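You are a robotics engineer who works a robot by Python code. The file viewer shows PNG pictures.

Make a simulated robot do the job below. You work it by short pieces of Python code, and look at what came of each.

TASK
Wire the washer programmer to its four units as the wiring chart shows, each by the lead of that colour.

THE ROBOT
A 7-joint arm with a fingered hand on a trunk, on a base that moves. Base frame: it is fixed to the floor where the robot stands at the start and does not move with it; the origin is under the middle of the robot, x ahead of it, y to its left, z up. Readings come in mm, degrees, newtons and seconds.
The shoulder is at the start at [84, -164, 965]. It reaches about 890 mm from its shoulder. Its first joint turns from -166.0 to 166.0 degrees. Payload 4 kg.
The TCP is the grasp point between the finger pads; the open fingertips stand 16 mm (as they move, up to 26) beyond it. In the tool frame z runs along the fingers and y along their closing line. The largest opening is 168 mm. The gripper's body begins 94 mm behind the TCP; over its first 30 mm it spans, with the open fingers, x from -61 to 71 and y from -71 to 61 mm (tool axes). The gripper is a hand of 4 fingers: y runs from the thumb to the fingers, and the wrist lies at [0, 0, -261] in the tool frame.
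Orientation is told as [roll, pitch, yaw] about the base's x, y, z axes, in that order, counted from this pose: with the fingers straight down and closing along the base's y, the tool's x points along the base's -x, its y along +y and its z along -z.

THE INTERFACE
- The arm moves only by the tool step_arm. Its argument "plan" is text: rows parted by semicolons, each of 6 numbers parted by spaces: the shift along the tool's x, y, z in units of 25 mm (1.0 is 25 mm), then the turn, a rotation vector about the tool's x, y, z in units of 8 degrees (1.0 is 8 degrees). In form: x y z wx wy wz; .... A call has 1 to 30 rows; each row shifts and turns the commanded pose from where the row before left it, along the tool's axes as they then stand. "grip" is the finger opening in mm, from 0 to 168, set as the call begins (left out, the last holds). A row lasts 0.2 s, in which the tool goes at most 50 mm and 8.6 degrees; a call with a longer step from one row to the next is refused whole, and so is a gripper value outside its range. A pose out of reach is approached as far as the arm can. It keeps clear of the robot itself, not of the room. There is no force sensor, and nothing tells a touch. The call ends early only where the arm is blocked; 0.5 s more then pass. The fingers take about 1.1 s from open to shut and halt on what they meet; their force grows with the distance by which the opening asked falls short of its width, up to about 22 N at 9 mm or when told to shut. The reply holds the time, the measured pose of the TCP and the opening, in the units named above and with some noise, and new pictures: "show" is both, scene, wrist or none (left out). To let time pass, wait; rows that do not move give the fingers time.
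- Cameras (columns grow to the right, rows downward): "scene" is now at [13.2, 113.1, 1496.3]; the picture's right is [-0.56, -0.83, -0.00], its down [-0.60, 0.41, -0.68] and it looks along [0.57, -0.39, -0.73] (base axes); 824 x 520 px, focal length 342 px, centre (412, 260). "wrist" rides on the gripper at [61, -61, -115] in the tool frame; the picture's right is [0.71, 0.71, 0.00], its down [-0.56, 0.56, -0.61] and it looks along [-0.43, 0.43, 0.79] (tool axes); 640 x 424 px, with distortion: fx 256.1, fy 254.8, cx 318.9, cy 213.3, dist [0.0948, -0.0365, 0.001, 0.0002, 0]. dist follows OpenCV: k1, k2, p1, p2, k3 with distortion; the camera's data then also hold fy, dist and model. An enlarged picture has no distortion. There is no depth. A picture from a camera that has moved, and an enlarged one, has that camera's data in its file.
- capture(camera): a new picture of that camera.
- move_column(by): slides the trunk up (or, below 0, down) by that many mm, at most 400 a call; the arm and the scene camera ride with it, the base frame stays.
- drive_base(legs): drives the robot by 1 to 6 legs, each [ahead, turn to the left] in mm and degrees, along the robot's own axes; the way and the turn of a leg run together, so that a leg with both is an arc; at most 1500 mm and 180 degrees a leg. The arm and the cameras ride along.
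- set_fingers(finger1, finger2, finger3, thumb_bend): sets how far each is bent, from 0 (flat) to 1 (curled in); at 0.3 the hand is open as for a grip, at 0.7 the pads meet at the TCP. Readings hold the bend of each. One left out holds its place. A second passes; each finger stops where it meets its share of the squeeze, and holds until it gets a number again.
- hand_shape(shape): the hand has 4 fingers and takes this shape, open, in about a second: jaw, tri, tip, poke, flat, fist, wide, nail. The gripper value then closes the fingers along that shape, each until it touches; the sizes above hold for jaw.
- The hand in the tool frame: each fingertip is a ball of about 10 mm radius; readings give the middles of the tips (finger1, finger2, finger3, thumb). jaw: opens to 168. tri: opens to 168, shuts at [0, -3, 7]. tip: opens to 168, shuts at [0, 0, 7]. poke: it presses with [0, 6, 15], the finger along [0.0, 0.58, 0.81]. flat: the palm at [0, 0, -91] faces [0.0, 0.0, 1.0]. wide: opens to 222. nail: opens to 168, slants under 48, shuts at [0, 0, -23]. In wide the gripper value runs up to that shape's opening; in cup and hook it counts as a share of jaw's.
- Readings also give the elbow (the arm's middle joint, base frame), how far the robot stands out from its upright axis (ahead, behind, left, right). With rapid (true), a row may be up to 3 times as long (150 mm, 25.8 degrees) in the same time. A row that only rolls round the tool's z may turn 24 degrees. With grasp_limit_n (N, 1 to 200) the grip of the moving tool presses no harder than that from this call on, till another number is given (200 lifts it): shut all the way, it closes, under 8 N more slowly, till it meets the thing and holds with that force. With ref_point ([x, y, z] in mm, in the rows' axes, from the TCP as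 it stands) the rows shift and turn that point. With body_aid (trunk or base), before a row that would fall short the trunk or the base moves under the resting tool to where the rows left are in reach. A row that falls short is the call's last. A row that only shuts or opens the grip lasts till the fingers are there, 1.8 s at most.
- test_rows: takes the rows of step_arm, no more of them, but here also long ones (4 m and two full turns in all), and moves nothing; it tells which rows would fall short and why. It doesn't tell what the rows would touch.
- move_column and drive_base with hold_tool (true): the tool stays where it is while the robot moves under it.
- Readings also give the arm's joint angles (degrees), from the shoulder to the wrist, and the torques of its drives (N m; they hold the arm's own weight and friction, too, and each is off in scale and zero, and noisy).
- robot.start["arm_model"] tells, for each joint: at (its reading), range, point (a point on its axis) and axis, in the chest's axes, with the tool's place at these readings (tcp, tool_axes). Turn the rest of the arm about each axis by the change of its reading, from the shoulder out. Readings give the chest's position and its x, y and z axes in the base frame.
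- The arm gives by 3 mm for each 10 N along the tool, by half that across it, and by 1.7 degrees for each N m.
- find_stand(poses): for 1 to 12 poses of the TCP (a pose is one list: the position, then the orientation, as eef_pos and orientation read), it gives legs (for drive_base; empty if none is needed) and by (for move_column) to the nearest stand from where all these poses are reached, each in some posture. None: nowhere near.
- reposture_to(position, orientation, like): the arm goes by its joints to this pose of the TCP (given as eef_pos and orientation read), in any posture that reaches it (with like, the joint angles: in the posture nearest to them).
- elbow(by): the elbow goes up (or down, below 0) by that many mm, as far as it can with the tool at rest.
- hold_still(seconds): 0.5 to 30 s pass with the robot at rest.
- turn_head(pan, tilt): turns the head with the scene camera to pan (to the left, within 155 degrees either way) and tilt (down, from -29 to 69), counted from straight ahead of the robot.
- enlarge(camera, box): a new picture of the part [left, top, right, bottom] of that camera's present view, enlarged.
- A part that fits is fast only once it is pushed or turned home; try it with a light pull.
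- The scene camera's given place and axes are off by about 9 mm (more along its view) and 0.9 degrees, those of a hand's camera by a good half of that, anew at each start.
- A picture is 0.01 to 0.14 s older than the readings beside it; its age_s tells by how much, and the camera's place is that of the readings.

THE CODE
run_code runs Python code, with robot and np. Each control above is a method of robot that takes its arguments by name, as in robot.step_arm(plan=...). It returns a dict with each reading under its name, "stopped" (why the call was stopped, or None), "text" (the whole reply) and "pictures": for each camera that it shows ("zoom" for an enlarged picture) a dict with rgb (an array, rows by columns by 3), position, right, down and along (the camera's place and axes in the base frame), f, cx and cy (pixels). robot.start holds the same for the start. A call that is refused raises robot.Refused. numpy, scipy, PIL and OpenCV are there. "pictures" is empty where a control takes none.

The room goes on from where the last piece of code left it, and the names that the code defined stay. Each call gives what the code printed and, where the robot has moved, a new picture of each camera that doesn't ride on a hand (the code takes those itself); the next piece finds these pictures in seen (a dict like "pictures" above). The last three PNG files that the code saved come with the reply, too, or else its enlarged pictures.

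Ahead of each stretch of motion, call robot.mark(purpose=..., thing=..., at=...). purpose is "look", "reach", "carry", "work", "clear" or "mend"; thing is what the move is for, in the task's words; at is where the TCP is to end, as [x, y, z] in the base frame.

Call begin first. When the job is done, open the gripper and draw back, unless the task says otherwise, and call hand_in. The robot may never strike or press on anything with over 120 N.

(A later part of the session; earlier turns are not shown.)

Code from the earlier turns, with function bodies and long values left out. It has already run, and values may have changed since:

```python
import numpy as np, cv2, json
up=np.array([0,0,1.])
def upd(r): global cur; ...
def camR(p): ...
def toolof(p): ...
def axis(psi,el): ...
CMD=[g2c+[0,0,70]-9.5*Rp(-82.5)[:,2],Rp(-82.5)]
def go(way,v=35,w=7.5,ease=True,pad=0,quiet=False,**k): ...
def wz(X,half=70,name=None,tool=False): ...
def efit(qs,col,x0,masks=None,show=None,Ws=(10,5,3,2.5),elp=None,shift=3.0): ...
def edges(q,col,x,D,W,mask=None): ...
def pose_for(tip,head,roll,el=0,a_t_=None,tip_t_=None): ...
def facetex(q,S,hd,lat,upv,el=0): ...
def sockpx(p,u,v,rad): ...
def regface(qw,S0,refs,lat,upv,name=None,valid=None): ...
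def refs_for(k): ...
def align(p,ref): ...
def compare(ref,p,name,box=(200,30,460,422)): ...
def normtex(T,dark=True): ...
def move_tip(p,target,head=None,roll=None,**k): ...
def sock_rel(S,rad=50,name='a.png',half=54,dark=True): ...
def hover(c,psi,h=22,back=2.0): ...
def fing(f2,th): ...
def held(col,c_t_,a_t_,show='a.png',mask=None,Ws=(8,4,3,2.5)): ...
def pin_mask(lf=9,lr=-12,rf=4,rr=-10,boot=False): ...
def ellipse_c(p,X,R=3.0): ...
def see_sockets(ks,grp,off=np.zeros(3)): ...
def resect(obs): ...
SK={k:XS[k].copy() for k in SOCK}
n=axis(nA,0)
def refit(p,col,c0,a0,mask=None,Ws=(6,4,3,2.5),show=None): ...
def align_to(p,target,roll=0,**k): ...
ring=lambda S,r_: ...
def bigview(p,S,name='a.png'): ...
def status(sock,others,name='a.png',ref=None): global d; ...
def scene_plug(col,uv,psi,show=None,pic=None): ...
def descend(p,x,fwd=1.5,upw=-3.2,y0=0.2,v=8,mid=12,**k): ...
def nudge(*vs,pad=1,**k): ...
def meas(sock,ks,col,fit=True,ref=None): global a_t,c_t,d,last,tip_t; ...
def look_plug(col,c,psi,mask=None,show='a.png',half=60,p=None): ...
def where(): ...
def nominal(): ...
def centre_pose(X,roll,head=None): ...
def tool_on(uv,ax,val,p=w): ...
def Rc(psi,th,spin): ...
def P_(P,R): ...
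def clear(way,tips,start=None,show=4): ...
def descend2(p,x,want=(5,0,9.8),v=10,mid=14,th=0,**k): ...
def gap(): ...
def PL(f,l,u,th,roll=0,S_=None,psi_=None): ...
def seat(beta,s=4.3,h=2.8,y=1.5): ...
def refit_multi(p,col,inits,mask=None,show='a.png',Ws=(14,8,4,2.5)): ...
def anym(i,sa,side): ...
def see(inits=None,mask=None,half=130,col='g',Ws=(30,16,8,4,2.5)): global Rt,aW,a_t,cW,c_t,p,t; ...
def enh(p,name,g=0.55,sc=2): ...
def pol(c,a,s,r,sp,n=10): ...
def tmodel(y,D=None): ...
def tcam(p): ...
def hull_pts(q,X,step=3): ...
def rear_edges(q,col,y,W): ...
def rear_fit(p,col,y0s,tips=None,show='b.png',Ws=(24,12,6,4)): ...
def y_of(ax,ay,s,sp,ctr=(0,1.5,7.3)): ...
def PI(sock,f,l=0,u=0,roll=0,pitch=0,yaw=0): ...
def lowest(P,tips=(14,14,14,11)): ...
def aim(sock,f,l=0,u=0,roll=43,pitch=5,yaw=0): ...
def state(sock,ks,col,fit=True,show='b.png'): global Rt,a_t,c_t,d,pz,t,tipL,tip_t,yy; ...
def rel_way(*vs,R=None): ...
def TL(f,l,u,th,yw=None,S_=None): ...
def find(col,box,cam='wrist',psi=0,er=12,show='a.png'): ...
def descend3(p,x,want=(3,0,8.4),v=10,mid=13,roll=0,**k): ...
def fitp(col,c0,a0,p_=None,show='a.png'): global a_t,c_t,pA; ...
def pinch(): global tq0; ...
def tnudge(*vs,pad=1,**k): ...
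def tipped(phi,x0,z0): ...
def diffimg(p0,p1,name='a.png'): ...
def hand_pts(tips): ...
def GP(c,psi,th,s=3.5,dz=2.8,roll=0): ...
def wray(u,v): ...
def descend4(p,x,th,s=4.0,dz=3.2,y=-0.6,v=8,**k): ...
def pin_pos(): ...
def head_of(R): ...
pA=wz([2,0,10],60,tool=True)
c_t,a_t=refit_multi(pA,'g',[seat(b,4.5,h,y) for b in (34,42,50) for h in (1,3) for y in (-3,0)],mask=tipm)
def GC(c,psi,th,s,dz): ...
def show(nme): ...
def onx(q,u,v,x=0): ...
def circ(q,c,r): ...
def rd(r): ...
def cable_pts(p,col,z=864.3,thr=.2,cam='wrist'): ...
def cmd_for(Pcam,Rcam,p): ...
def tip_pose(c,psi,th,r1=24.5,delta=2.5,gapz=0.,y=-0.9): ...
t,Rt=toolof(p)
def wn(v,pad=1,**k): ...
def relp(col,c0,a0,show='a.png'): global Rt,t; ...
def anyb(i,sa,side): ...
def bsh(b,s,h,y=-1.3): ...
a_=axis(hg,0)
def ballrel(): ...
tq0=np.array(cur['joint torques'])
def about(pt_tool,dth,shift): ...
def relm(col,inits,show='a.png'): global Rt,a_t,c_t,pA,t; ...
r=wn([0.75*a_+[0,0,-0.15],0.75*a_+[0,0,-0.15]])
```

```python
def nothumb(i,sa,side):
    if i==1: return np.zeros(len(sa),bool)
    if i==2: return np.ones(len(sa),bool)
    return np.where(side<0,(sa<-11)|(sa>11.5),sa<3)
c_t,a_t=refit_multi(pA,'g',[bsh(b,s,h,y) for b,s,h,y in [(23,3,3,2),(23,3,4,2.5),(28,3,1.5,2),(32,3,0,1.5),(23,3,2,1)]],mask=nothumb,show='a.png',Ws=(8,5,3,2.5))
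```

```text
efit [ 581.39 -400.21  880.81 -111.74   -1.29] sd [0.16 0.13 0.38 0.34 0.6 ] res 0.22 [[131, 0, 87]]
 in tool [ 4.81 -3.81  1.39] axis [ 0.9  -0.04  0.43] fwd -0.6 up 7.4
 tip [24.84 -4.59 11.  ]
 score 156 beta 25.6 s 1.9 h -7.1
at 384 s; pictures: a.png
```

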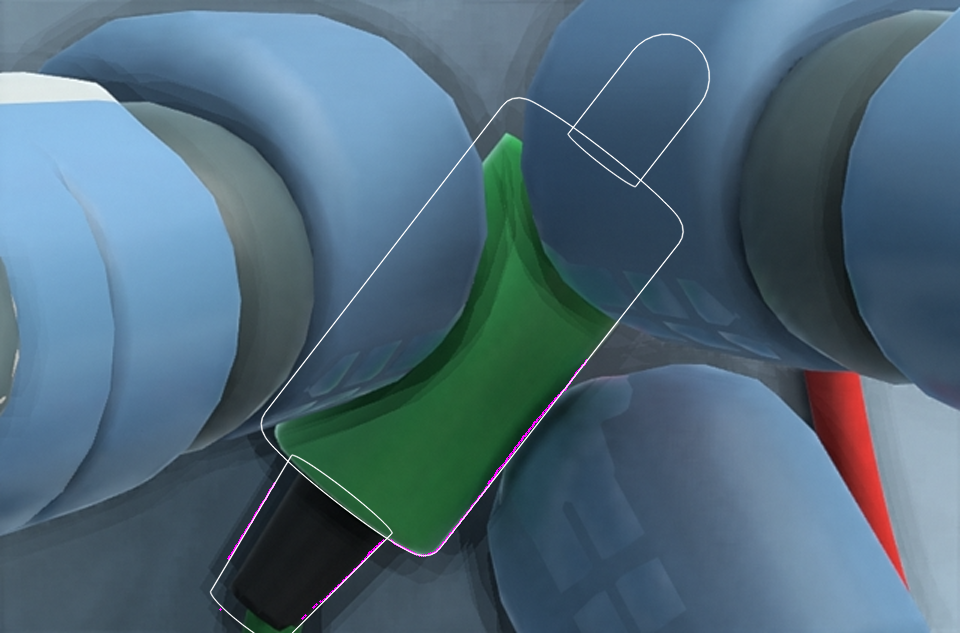

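```python
robot.mark(purpose='mend',thing='second green plug',at=[float(v) for v in CMD[0]-12*a_])
r=upd(robot.set_fingers(finger2=0.668,thumb_bend=0.668)); rd(r)
r=wn([[0,0,3],[0,0,3]],pad=0)
r=upd(robot.set_fingers(finger1=0.623)); rd(r)
relm('g',[bsh(23,3,9,2),bsh(23,3,8,0),bsh(23,5,9,1),bsh(23,1,9,1)]); ballrel()
```

```text
385.0 fingers [0.65, 0.66, 0.73, 0.65] [[20.4, 0.7, 6.1], [-0.6, 18.5, 5.6], [-20.7, -0.3, -25.3], [-0.3, -19.7, 5.8]] 12.8
t 385.9 None err [0.7  0.31 1.83] tips [0.0, 17.4, 6.8] [-0.7, -17.7, 7.1] dq [-0.43 -0.55 -2.26 -1.27  0.19 -0.31  0.  ]
386.9 fingers [0.62, 0.66, 0.73, 0.66] [[25.7, 0.1, 7.5], [0.0, 17.4, 6.8], [-20.7, -0.3, -25.3], [-0.7, -17.7, 7.1]] 16.8
efit [ 576.89 -398.14  870.66 -112.82    3.55] sd [0.04 0.02 0.09 0.1  0.21] res 0.29 [[374, 0, 73]]
 in tool [-2.51  0.96 13.35] axis [ 0.94 -0.01  0.35] fwd 2.7 up -6.3
 tip [18.3   0.63 21.18]
 score 304 beta 20.6 s -0.1 h 6.8
 world c [ 576.89 -398.14  870.66] elev 3.6 hd -112.8 f1 [25.7, 0.1, 7.5] ball z 887.6
ball rel plug(z fixed): along 23.4 side 1.7 up 18.9;  pinch along -0.3 side 1.8 up 8.8
at 387 s; pictures: scene, a.png
```

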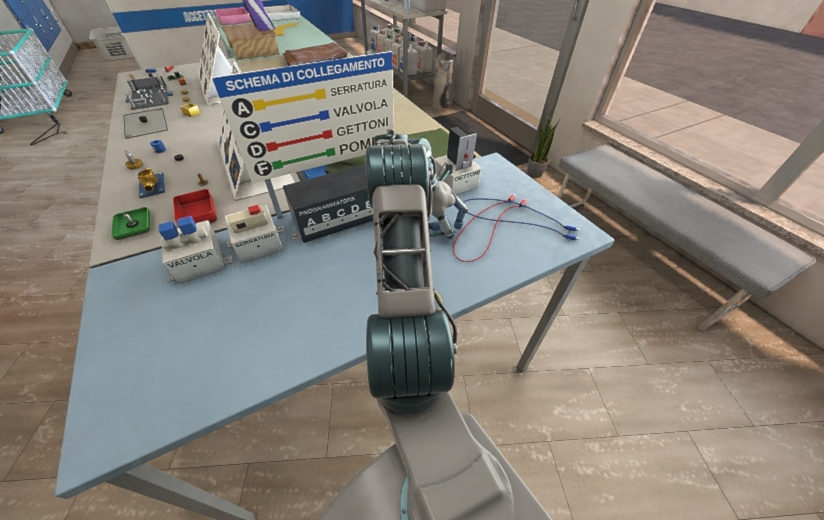

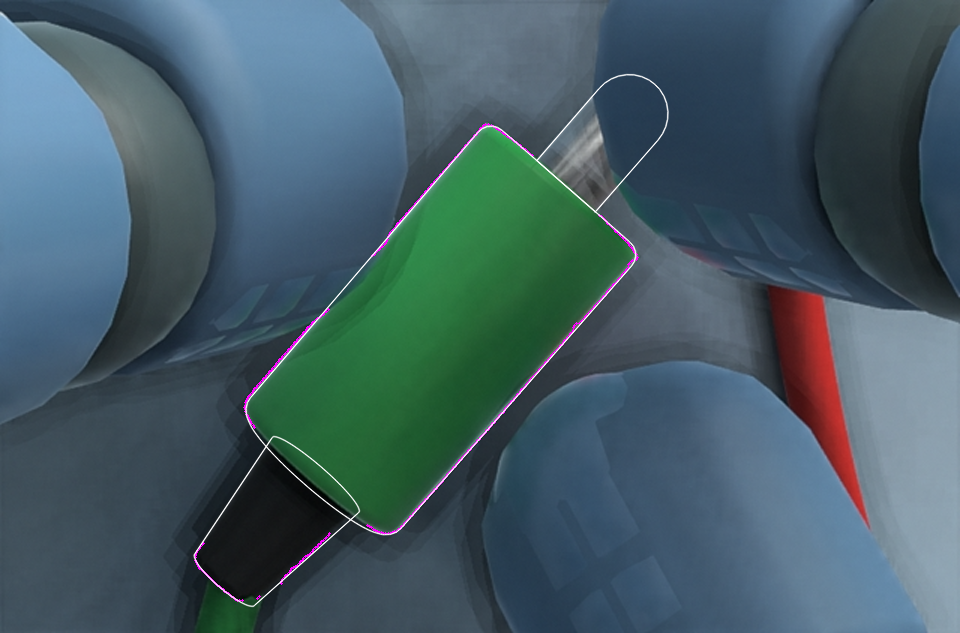

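```python
hg=-113.2; a_=axis(hg,0); l_=np.cross(up,a_)
b=np.array([26.0,0,7.2])
t1=about(b,-6.5,-15.6*a_-1.7*l_+[0,0,-2.5]); t2=(t1[0]+[0,0,-4.4],t1[1])
r=go([t1,t2],v=6,w=4,pad=1); tq0=tq0; rd(r)
relm('g',[bsh(17,16,4,-1),bsh(17,18,4,-1),bsh(17,14,3,-1)]); ballrel()
```

```text
t 388.6 err [ 2.04 -0.23  3.88] [-0.38  0.08 -0.16] q [9.4, 22.1, 49.6, 70.1, 31.0, 53.7, 146.5] 
 bend [0.62, 0.66, 0.73, 0.66] tips [-0.3, 18.7, 7.2] [-0.7, -17.7, 7.1] chest z 1091.1
388.6 fingers [0.62, 0.66, 0.73, 0.66] [[25.7, 0.1, 7.5], [-0.3, 18.7, 7.2], [-20.7, -0.3, -25.3], [-0.7, -17.7, 7.1]] 17.0
efit [ 578.53 -396.55  871.22 -113.7     1.69] sd [0.03 0.03 0.11 0.14 0.34] res 0.15 [[225, 0, 86]]
 in tool [14.25 -1.6  15.32] axis [ 0.96 -0.    0.28] fwd 16.0 up 4.2
 tip [35.6  -1.62 21.53]
 score 268 beta 16.2 s 16.0 h 4.0
 world c [ 578.53 -396.55  871.22] elev 1.7 hd -113.7 f1 [25.7, 0.1, 7.5] ball z 882.2
ball rel plug(z fixed): along 8.5 side -0.7 up 13.5;  pinch along -16.1 side -0.4 up 6.0
at 389 s; pictures: scene, a.png
```

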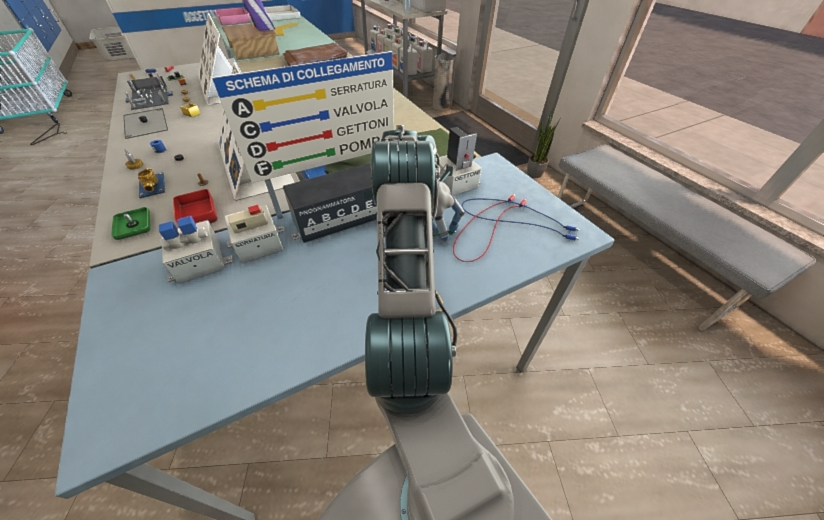

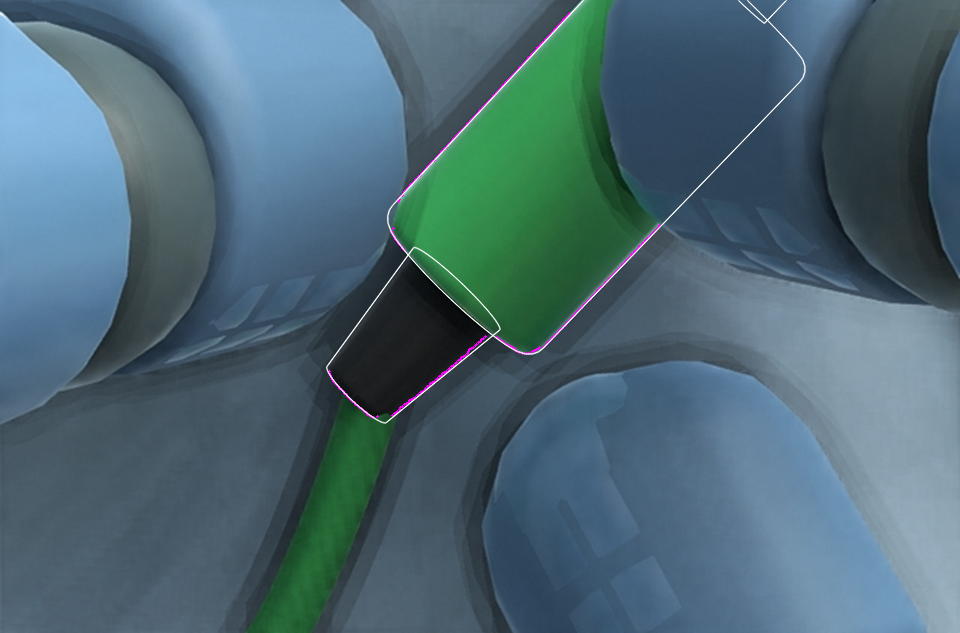

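```python
r=wn([[0,0,-0.7]+0.4*l_,1.75*a_,1.75*a_,1.75*a_,1.75*a_]); rd(r)
relm('g',[bsh(16,9,4,-1),bsh(22,10,2,-1),bsh(28,10,0,-1),bsh(34,10,-2,-1),bsh(16,13,4,-1)]); ballrel()
```

```text
t 390.0 None err [ 0.44 -0.09  4.48] tips [-0.3, 18.7, 7.2] [-0.7, -17.7, 7.1] dq [-0.21  0.11 -0.77 -0.47 -0.24 -0.03  0.  ]
390.0 fingers [0.64, 0.66, 0.73, 0.66] [[24.5, 0.5, 5.6], [-0.3, 18.7, 7.2], [-20.7, -0.3, -25.3], [-0.7, -17.7, 7.1]] 15.0
efit [ 576.82 -398.53  871.94 -112.8    -5.77] sd [0.03 0.04 0.09 0.19 0.44] res 0.09 [[268, 0, 71]]
 in tool [10.54 -1.83 11.93] axis [ 0.92 -0.01  0.4 ] fwd 10.9 up 4.0
 tip [30.89 -2.15 20.87]
 score 288 beta 23.7 s 11.6 h 0.3
 world c [ 576.82 -398.53  871.94] elev -5.8 hd -112.8 f1 [24.5, 0.5, 5.6] ball z 882.3
ball rel plug(z fixed): along 11.5 side -1.0 up 13.6;  pinch along -11.4 side -0.3 up 4.7
at 390 s; pictures: scene, a.png
```

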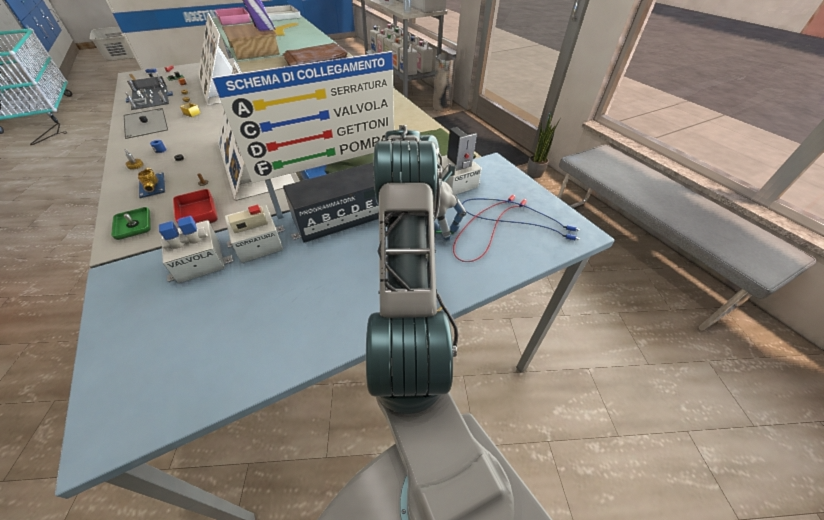

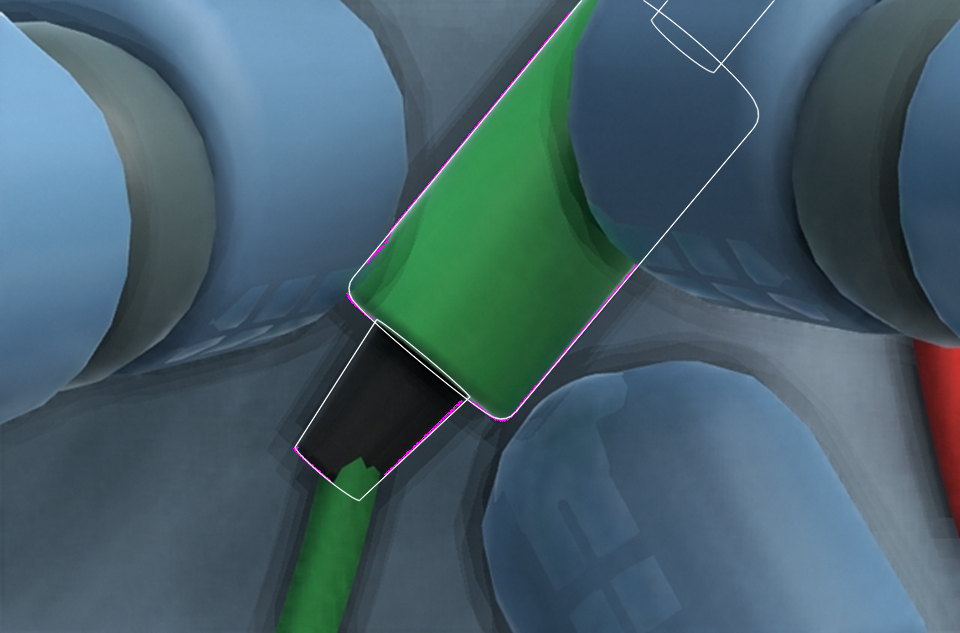

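```python
r=wn([1.5*a_+0.2*l_,1.5*a_+0.2*l_]); rd(r)
relm('g',[bsh(23.7,11.6,0.3,-1.5),bsh(28,10,-1.5,-1.5),bsh(33,9.5,-3,-1.5),bsh(38,9.5,-5,-1.5),bsh(16,8,3,-1)]); ballrel()
```

```text
t 390.6 None err [0.7  2.56 5.28] tips [-0.3, 18.7, 7.2] [-0.7, -17.7, 7.1] dq [-0.46  0.11 -0.87 -0.42 -0.3  -0.18  0.03]
390.6 fingers [0.63, 0.66, 0.73, 0.66] [[24.5, 0.5, 5.6], [-0.3, 18.7, 7.2], [-20.7, -0.3, -25.3], [-0.7, -17.7, 7.1]] 15.0
efit [ 576.02 -400.58  874.79 -113.46  -16.44] sd [0.03 0.03 0.09 0.34 0.77] res 0.1 [[298, 0, 59]]
 in tool [ 9.93 -1.51 10.2 ] axis [ 0.82 -0.    0.57] fwd 9.3 up 4.8
 tip [28.26 -1.58 22.78]
 score 313 beta 34.4 s 10.0 h -3.0
 world c [ 576.02 -400.58  874.79] elev -16.4 hd -113.5 f1 [24.5, 0.5, 5.6] ball z 883.7
ball rel plug(z fixed): along 12.8 side 0.6 up 15.0;  pinch along -10.1 side 1.3 up 6.1
at 391 s; pictures: scene, a.png
```

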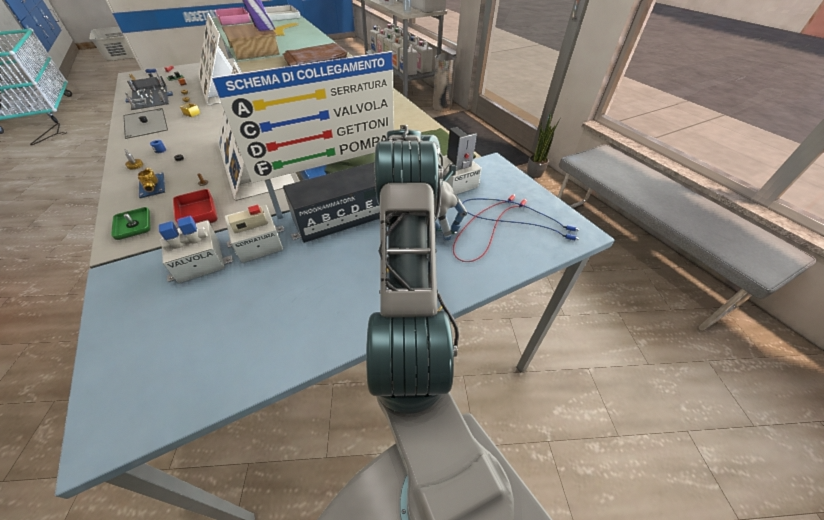

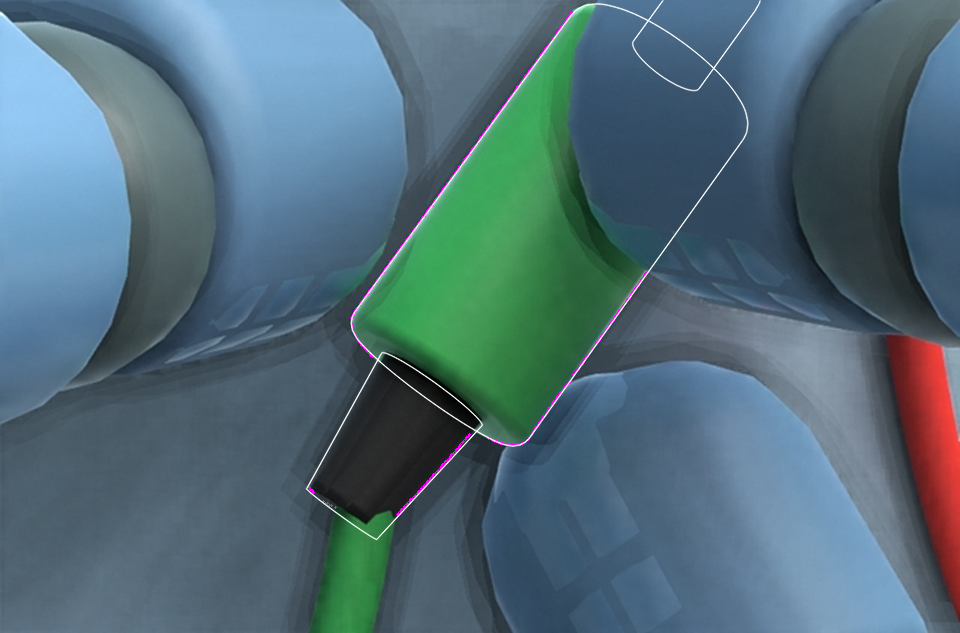

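```python
r=upd(robot.set_fingers(finger1=0.636)); rd(r)
relm('g',[bsh(34,10,-3,-1.5),bsh(28,9.5,-1,-1.5),bsh(23,9,0.5,-1.5),bsh(16,8,3,-1)]); ballrel()
```

```text
391.7 fingers [0.64, 0.66, 0.73, 0.66] [[22.8, 0.2, 5.1], [-0.3, 18.7, 7.2], [-20.7, -0.3, -25.3], [-0.7, -17.7, 7.1]] 14.6
efit [ 576.41 -401.13  874.37 -114.14  -22.34] sd [0.03 0.03 0.08 0.25 0.51] res 0.11 [[321, 0, 91]]
 in tool [10.58 -1.33  9.64] axis [0.76 0.01 0.65] fwd 9.3 up 5.6
 tip [27.54 -1.09 24.01]
 score 314 beta 40.3 s 9.8 h -4.8
 world c [ 576.41 -401.13  874.37] elev -22.3 hd -114.1 f1 [22.8, 0.2, 5.1] ball z 882.4
ball rel plug(z fixed): along 10.6 side 1.0 up 13.7;  pinch along -10.6 side 1.3 up 4.9
at 393 s; pictures: scene, a.png
```

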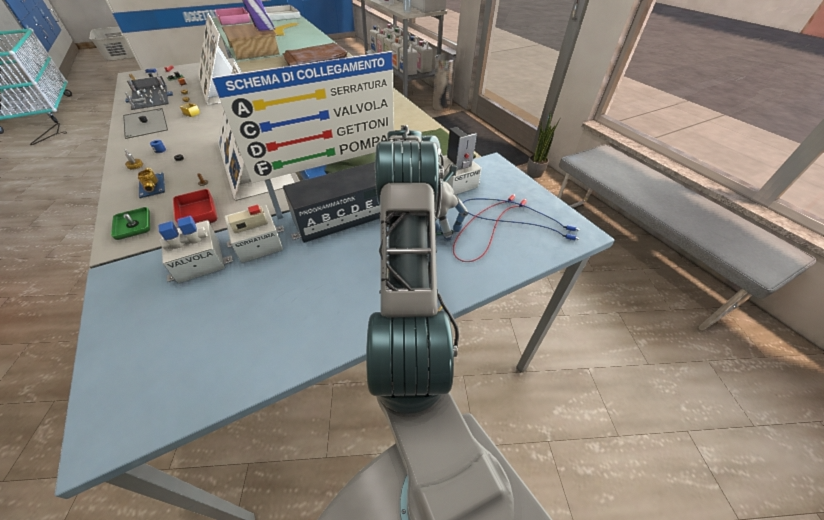

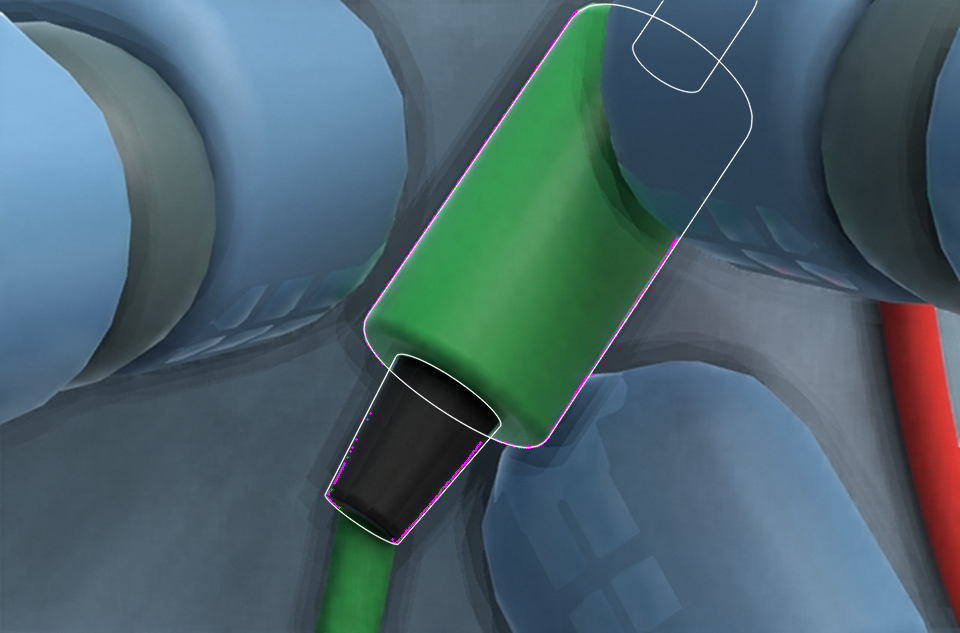

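```python
tg=about([25,0,6],-2,3.2*a_)
r=go([tg],v=1.6,pad=1,ease=False); rd(r)
relm('g',[bsh(38,7,-2.6,-1.4),bsh(34,7,-1.5,-1.5),bsh(42,7,-4,-1.5),bsh(16,8,3,-1)]); ballrel()
```

```text
t 393.9 err [-0.71  0.08  1.98] [ 0.01  0.23 -0.35] q [11.2, 22.9, 49.8, 68.9, 27.8, 55.4, 146.3] 
 bend [0.6, 0.66, 0.73, 0.66] tips [-0.3, 17.3, 7.0] [-0.7, -17.7, 7.1] chest z 1091.1
393.9 fingers [0.6, 0.66, 0.73, 0.66] [[30.4, -0.4, 8.5], [-0.3, 17.3, 7.0], [-20.7, -0.3, -25.3], [-0.7, -17.7, 7.1]] 20.0
efit [ 578.6  -398.48  871.17 -113.29    0.71] sd [0.02 0.03 0.08 0.1  0.2 ] res 0.11 [[300, 0, 72]]
 in tool [ 2.37 -1.76 11.  ] axis [ 0.97 -0.01  0.26] fwd 4.5 up -1.1
 tip [23.87 -1.94 16.67]
 score 337 beta 14.8 s 3.3 h 3.3
 world c [ 578.6  -398.48  871.17] elev 0.7 hd -113.3 f1 [30.4, -0.4, 8.5] ball z 881.1
ball rel plug(z fixed): along 26.7 side -0.5 up 12.4;  pinch along -3.0 side -0.6 up 5.7
at 394 s; pictures: scene, a.png
```

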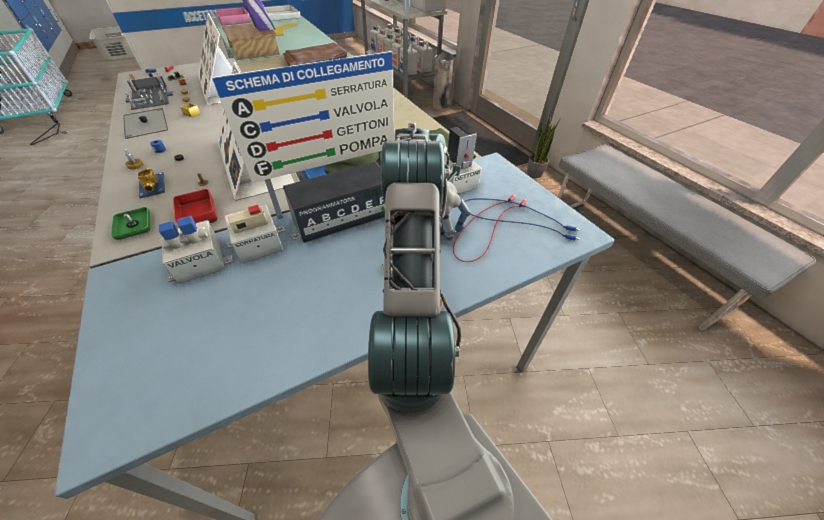

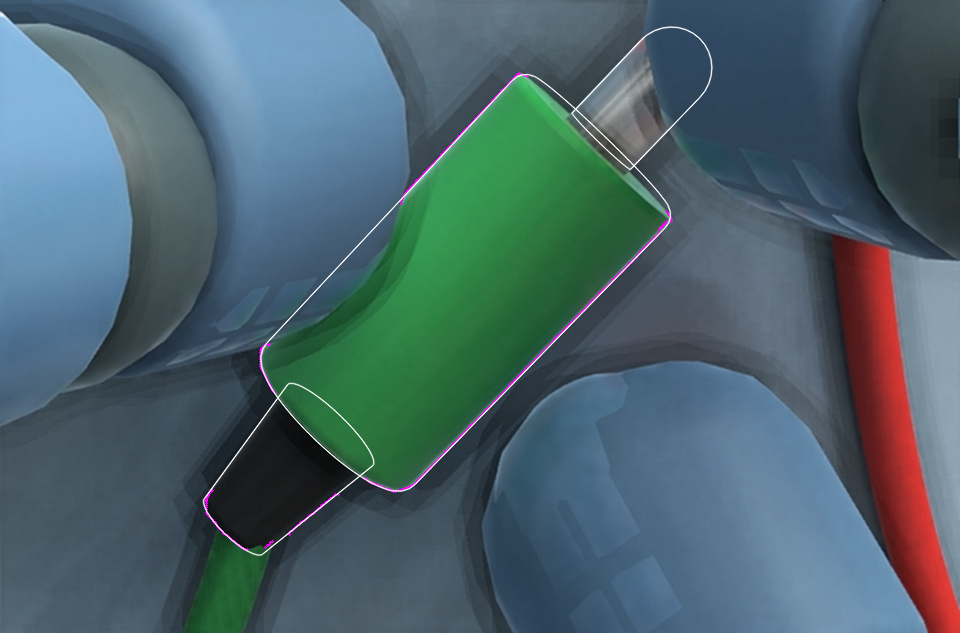

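```python
robot.mark(purpose='mend',thing='second green plug',at=[float(v) for v in CMD[0]-5*a_])
r=wn([[0,0,4.5]],pad=0)
r=upd(robot.set_fingers(finger1=0.638)); rd(r)
for i in range(3):
    if abs(r['fingertips'][0][0]-23.4)<1.5: break
    r=upd(robot.hold_still(seconds=0.5)); rd(r)
relm('g',[bsh(15,3.3,8,-1.6),bsh(15,5,7,-1.6)]); ballrel()
```

```text
t 394.6 None err [1.15 0.49 1.78] tips [-0.3, 17.3, 7.0] [-0.7, -17.7, 7.1] dq [-0.6  -0.84 -2.25 -1.44 -0.02 -0.07  0.01]
395.4 fingers [0.63, 0.66, 0.73, 0.66] [[24.6, -0.3, 7.2], [-0.3, 17.3, 7.0], [-20.7, -0.3, -25.3], [-0.7, -17.7, 7.1]] 15.3
efit [ 577.73 -397.87  870.13 -113.27    1.05] sd [0.03 0.04 0.09 0.1  0.21] res 0.09 [[243, 0, 70]]
 in tool [ 1.91 -1.21 14.94] axis [ 0.97 -0.01  0.25] fwd 7.0 up -4.3
 tip [23.42 -1.37 20.52]
 score 284 beta 14.5 s 3.8 h 7.2
 world c [ 577.73 -397.87  870.13] elev 1.0 hd -113.3 f1 [24.6, -0.3, 7.2] ball z 883.7
ball rel plug(z fixed): along 20.0 side -0.4 up 15.0;  pinch along -3.8 side -0.5 up 8.6
at 395 s; pictures: scene, a.png
```

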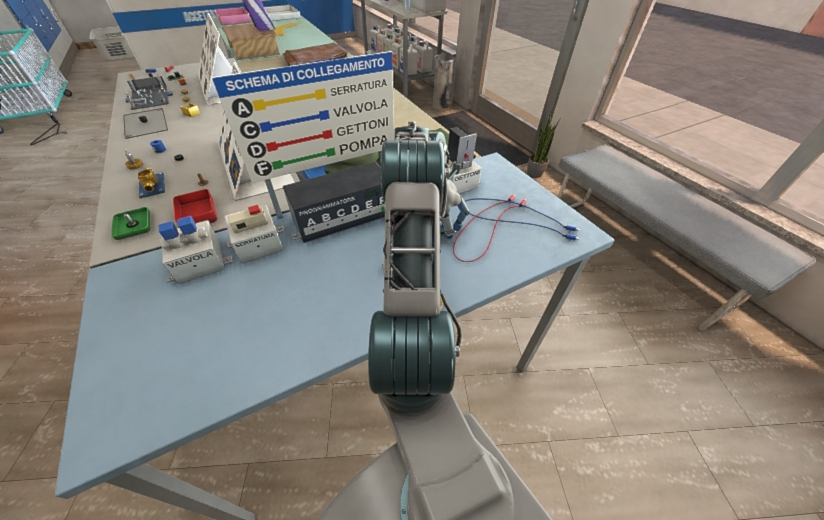

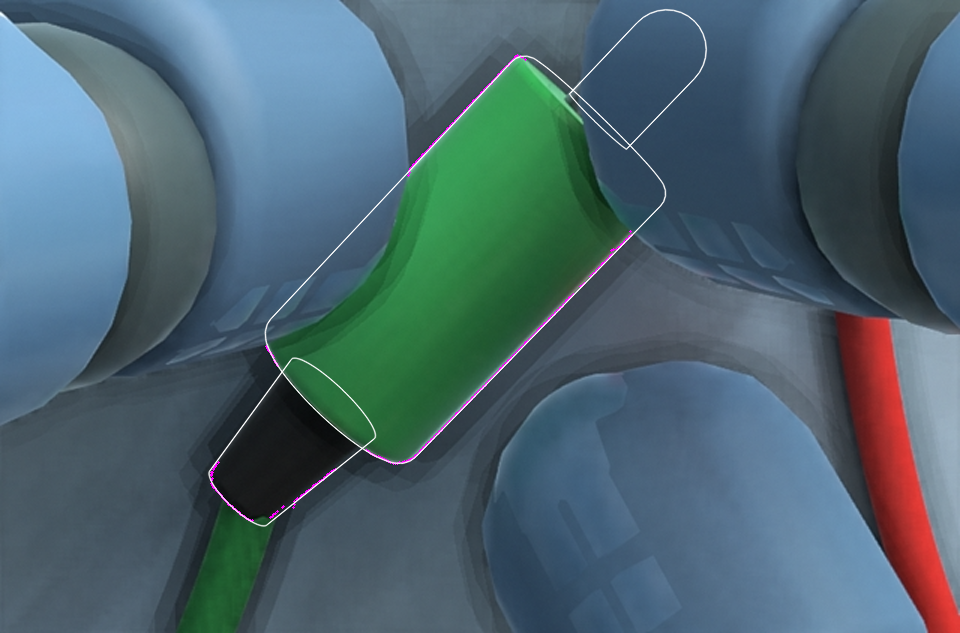

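```python
b=np.array([23.6,0,7.2])
t0=(CMD[0]+[0,0,1.8]-2*a_,CMD[1]); t1=about(b,4.5,-10.8*a_+0.4*l_+[0,0,1.5]); t2=(t1[0]+[0,0,-5.2],t1[1])
r=go([t0,t1,t2],v=5,w=4,pad=1); rd(r)
relm('g',[bsh(19,13,3,-1),bsh(19,15,3,-1),bsh(19,11,3,-1)]); ballrel()
```

```text
t 396.8 err [ 0.47 -0.36  3.82] [-0.21  0.22 -0.22] q [9.3, 20.9, 50.6, 69.5, 34.6, 52.5, 145.0] 
 bend [0.63, 0.66, 0.73, 0.66] tips [-0.3, 17.3, 7.0] [-0.7, -17.7, 7.1] chest z 1091.1
396.8 fingers [0.63, 0.66, 0.73, 0.66] [[23.7, -0.5, 7.0], [-0.3, 17.3, 7.0], [-20.7, -0.3, -25.3], [-0.7, -17.7, 7.1]] 15.2
efit [ 578.17 -396.91  870.39 -113.44    1.68] sd [0.04 0.03 0.11 0.16 0.35] res 0.16 [[216, 0, 90]]
 in tool [11.43 -2.08 14.28] axis [ 0.95 -0.    0.32] fwd 13.2 up 2.9
 tip [32.47 -2.18 21.44]
 score 272 beta 18.8 s 13.2 h 3.2
 world c [ 578.17 -396.91  870.39] elev 1.7 hd -113.4 f1 [23.7, -0.5, 7.0] ball z 881.5
ball rel plug(z fixed): along 8.9 side -0.9 up 12.8;  pinch along -13.3 side -1.2 up 4.5
at 397 s; pictures: scene, a.png
```

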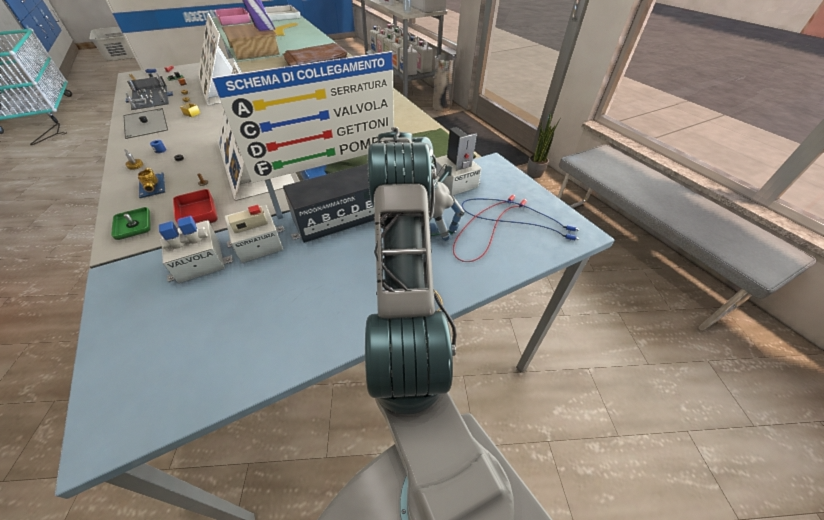

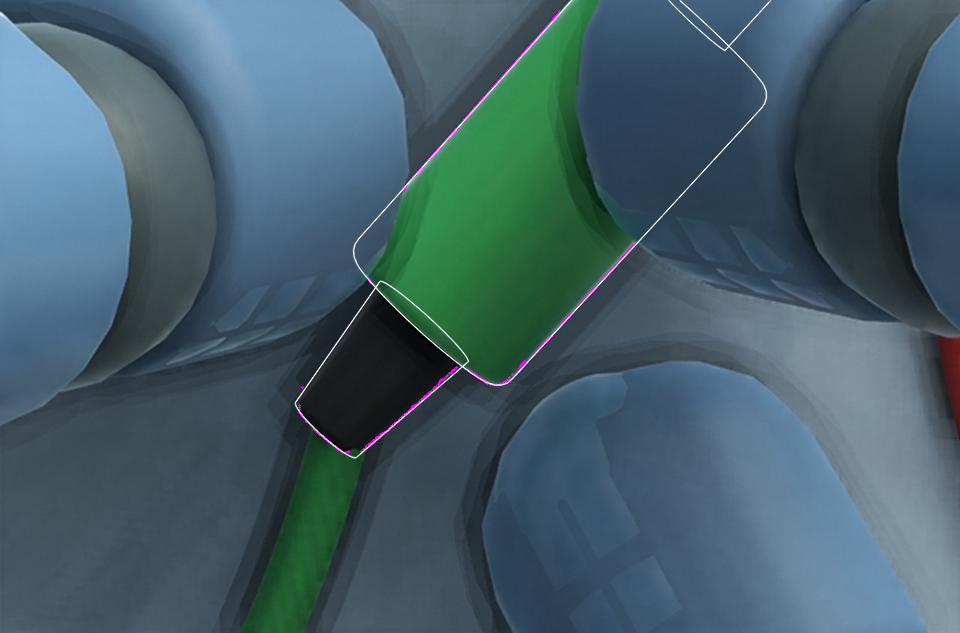

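```python
tg=about(b,-1.5,8*a_+0.8*l_)
r=go([tg],v=2.0,pad=1,ease=False); rd(r)
relm('g',[bsh(24,8,0.5,-1.5),bsh(29,7.5,-1,-1.5),bsh(34,7,-2.5,-1.5),bsh(39,7,-4,-1.5),bsh(17,5,3.5,-1.5)]); ballrel()
```

```text
t 398.3 err [1.28 1.68 5.18] [-0.56  0.17 -0.16] q [10.0, 21.5, 50.4, 69.1, 32.7, 53.2, 145.0] 
 bend [0.64, 0.66, 0.73, 0.66] tips [-0.3, 17.3, 7.0] [-0.7, -17.7, 7.1] chest z 1091.1
398.3 fingers [0.64, 0.66, 0.73, 0.66] [[21.4, -0.2, 6.0], [-0.3, 17.3, 7.0], [-20.7, -0.3, -25.3], [-0.7, -17.7, 7.1]] 13.6
efit [ 577.82 -400.84  872.66 -112.28   -5.48] sd [0.03 0.04 0.1  0.21 0.5 ] res 0.16 [[285, 0, 77]]
 in tool [ 7.79 -1.   11.47] axis [ 0.91 -0.02  0.42] fwd 8.7 up 2.3
 tip [27.98 -1.49 20.74]
 score 299 beta 24.7 s 8.9 h 0.8
 world c [ 577.82 -400.84  872.66] elev -5.5 hd -112.3 f1 [21.4, -0.2, 6.0] ball z 882.3
ball rel plug(z fixed): along 11.3 side 0.9 up 13.6;  pinch along -8.6 side 0.8 up 5.6
at 398 s; pictures: scene, a.png
```

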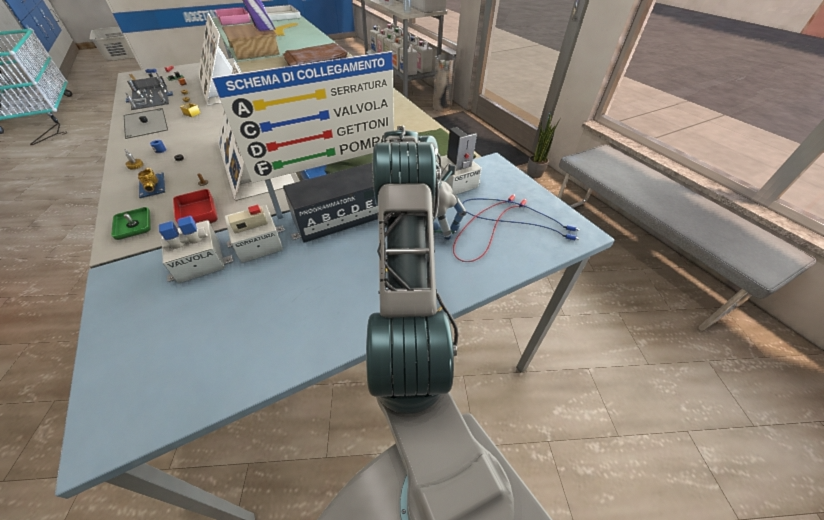

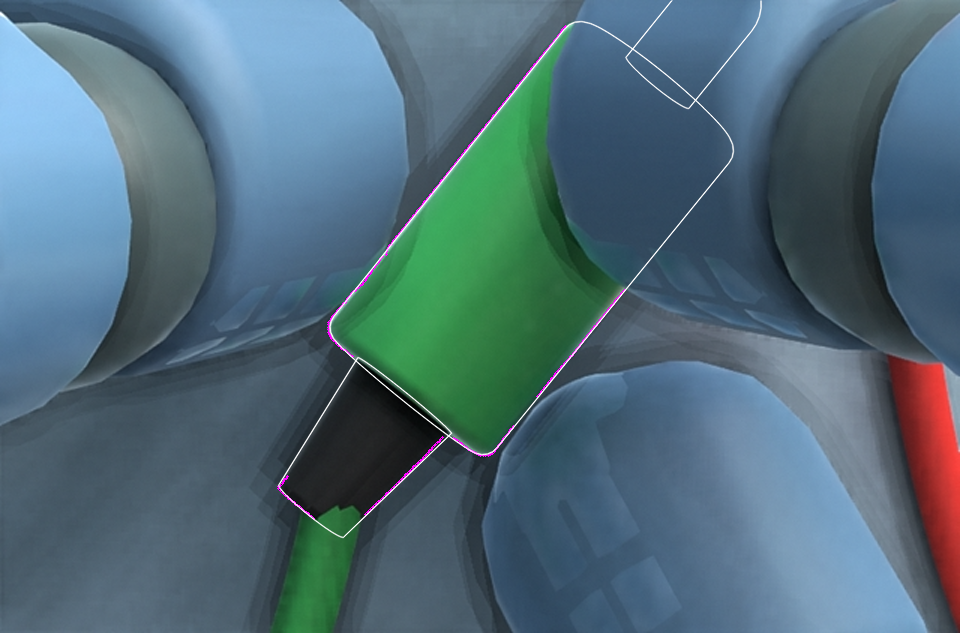

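```python
r=wn([1.75*a_+[0,0,-0.1],1.75*a_+[0,0,-0.1]]); rd(r)
relm('g',[bsh(30,7.5,-1,-1.2),bsh(35,7,-2.5,-1.2),bsh(40,7,-4,-1.2),bsh(17,5,3.5,-1.5)]); ballrel()
```

```text
t 399.2 None err [0.2  0.62 3.28] tips [-0.3, 17.3, 7.0] [-0.7, -17.7, 7.1] dq [-0.65 -0.14 -1.25 -0.45 -0.32 -0.07  0.03]
399.2 fingers [0.64, 0.66, 0.73, 0.66] [[23.2, -0.4, 5.9], [-0.3, 17.3, 7.0], [-20.7, -0.3, -25.3], [-0.7, -17.7, 7.1]] 14.3
efit [ 576.44 -400.97  873.09 -111.94  -18.01] sd [0.03 0.04 0.07 0.34 0.73] res 0.07 [[291, 0, 89]]
 in tool [ 6.36 -0.76  8.16] axis [ 0.8  -0.03  0.6 ] fwd 5.3 up 3.7
 tip [24.07 -1.4  21.59]
 score 340 beta 37.2 s 5.8 h -2.9
 world c [ 576.44 -400.97  873.09] elev -18.0 hd -111.9 f1 [23.2, -0.4, 5.9] ball z 880.7
ball rel plug(z fixed): along 15.5 side 1.5 up 12.0;  pinch along -6.1 side 1.3 up 3.4
at 399 s; pictures: scene, a.png
```

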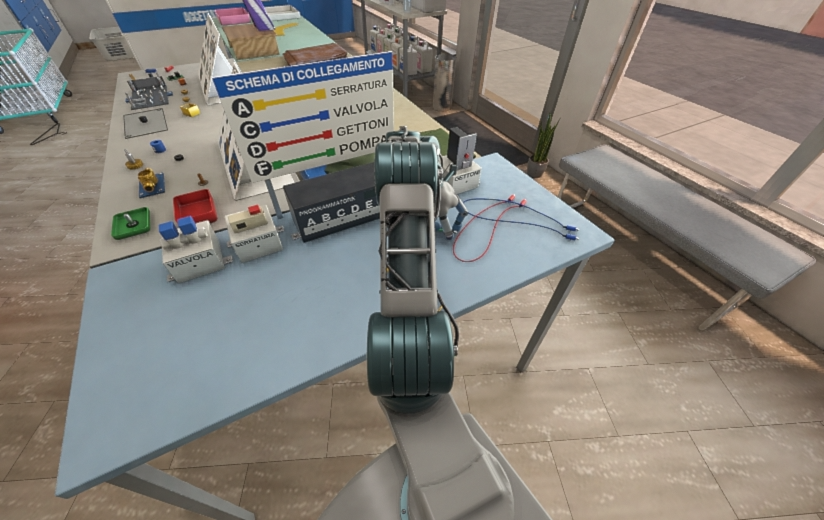

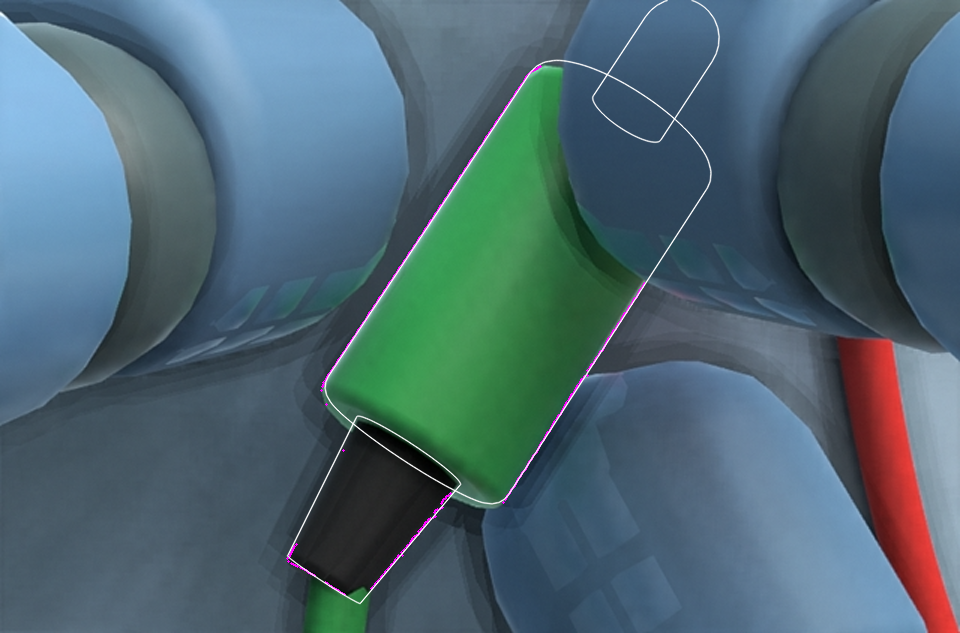

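```python
pinch(); rd(cur)
def relm(col,inits,show='a.png',mask=None,Ws=(8,5,3,2.5)):
    global c_t,a_t,t,Rt,pA
    pA=wz([3,0,8],55,tool=True); c_t,a_t=refit_multi(pA,col,inits,mask=mask or anyb,show=show,Ws=Ws); t,Rt=toolof(pA); aw=Rt@a_t; cw=t+Rt@c_t
    print(' world c',cw,'elev %.1f'%np.degrees(np.arcsin(aw[2])),'hd %.1f'%np.degrees(np.arctan2(aw[1],aw[0])),'f1',cur['fingertips'][0])
relm('g',[bsh(37,5.5,-2.9,-0.8),bsh(37,5.5,-2.9,-2),bsh(37,5.5,-2.9,0.5),bsh(30,5,-1,-1),bsh(17,4,3.5,-1)])
```

```text
bend [0.64, 0.67, 0.73, 0.69] [-0.1 15.2  5.2] [  0.2 -13.8   7.3] dist 29.1 dq [-0.22 -0.04  0.37  0.31  0.07  0.1  -0.02] None
400.2 fingers [0.64, 0.67, 0.73, 0.69] [[23.2, -0.4, 5.9], [-0.1, 15.2, 5.2], [-20.7, -0.3, -25.3], [0.2, -13.8, 7.3]] 11.6
efit [ 577.04 -400.88  873.75 -114.27  -20.31] sd [0.04 0.05 0.11 0.39 0.75] res 0.19 [[230, 0, 61]]
 in tool [ 6.24 -1.09  7.58] axis [0.77 0.01 0.64] fwd 4.8 up 4.0
 tip [23.4  -0.85 21.71]
 score 239 beta 39.5 s 5.2 h -3.5
 world c [ 577.04 -400.88  873.75] elev -20.3 hd -114.3 f1 [23.2, -0.4, 5.9]
at 400 s; pictures: scene, a.png
```

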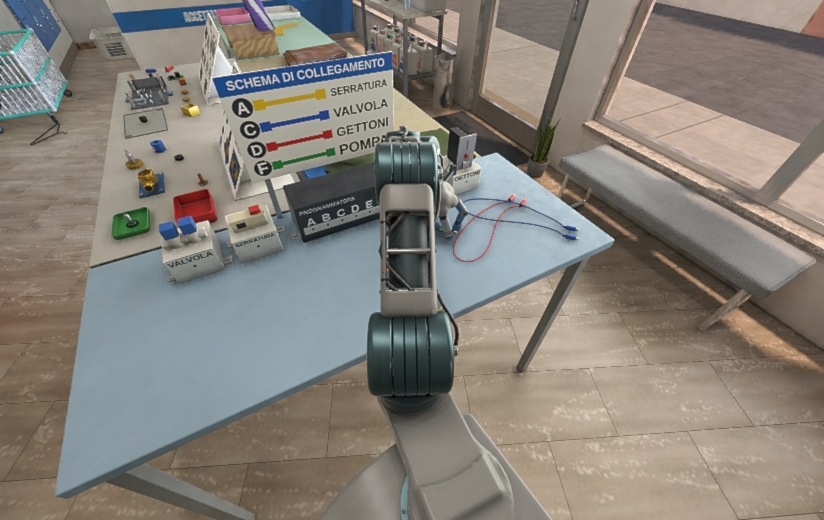

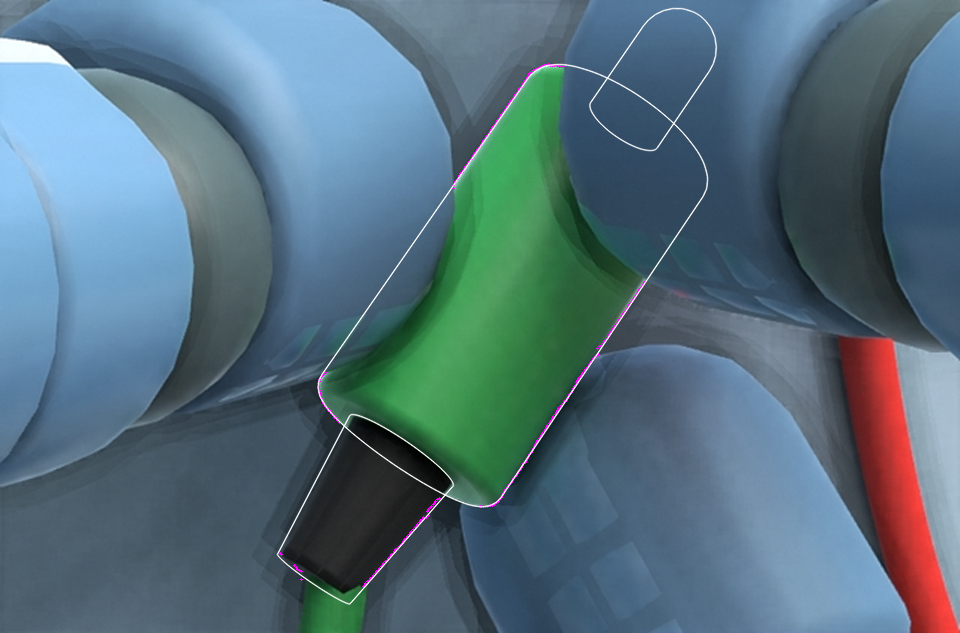

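```python
robot.mark(purpose='carry',thing='second green plug',at=[float(v) for v in SK['P']-18*n])
pc=[0,0,7.]
t1=about(pc,0,[0,0,8]); t2=about(pc,-15,np.array([14,4,28.]))
r=go([t1,t2],v=8,w=5,pad=0,grasp_limit_n=12); rd(r)
relm('g',[bsh(39.5,5.2,-3.5,-1),bsh(45,5,-2.5,-1),bsh(35,5,-2,-1)])
```

```text
t 401.9 err [1.57 1.64 1.73] [-0.18  0.53  0.06] q [15.6, 24.3, 50.3, 59.7, 10.7, 68.9, 154.1] 
 bend [0.63, 0.67, 0.73, 0.69] tips [-0.4, 15.1, 6.6] [0.0, -13.0, 7.2] chest z 1091.1
401.9 fingers [0.63, 0.67, 0.73, 0.69] [[24.0, 0.2, 6.2], [-0.4, 15.1, 6.6], [-20.7, -0.3, -25.3], [0.0, -13.0, 7.2]] 12.4
efit [ 591.27 -394.61  897.24 -113.85  -34.2 ] sd [0.02 0.05 0.08 0.79 1.37] res 0.25 [[201, 0, 149]]
 in tool [ 5.22  1.06 10.85] axis [0.79 0.   0.62] fwd 6.4 up 1.0
 tip [22.73  1.11 24.56]
 score 266 beta 38.1 s 6.5 h -0.2
 world c [ 591.27 -394.61  897.24] elev -34.2 hd -113.8 f1 [24.0, 0.2, 6.2]
at 402 s; pictures: scene, a.png
```

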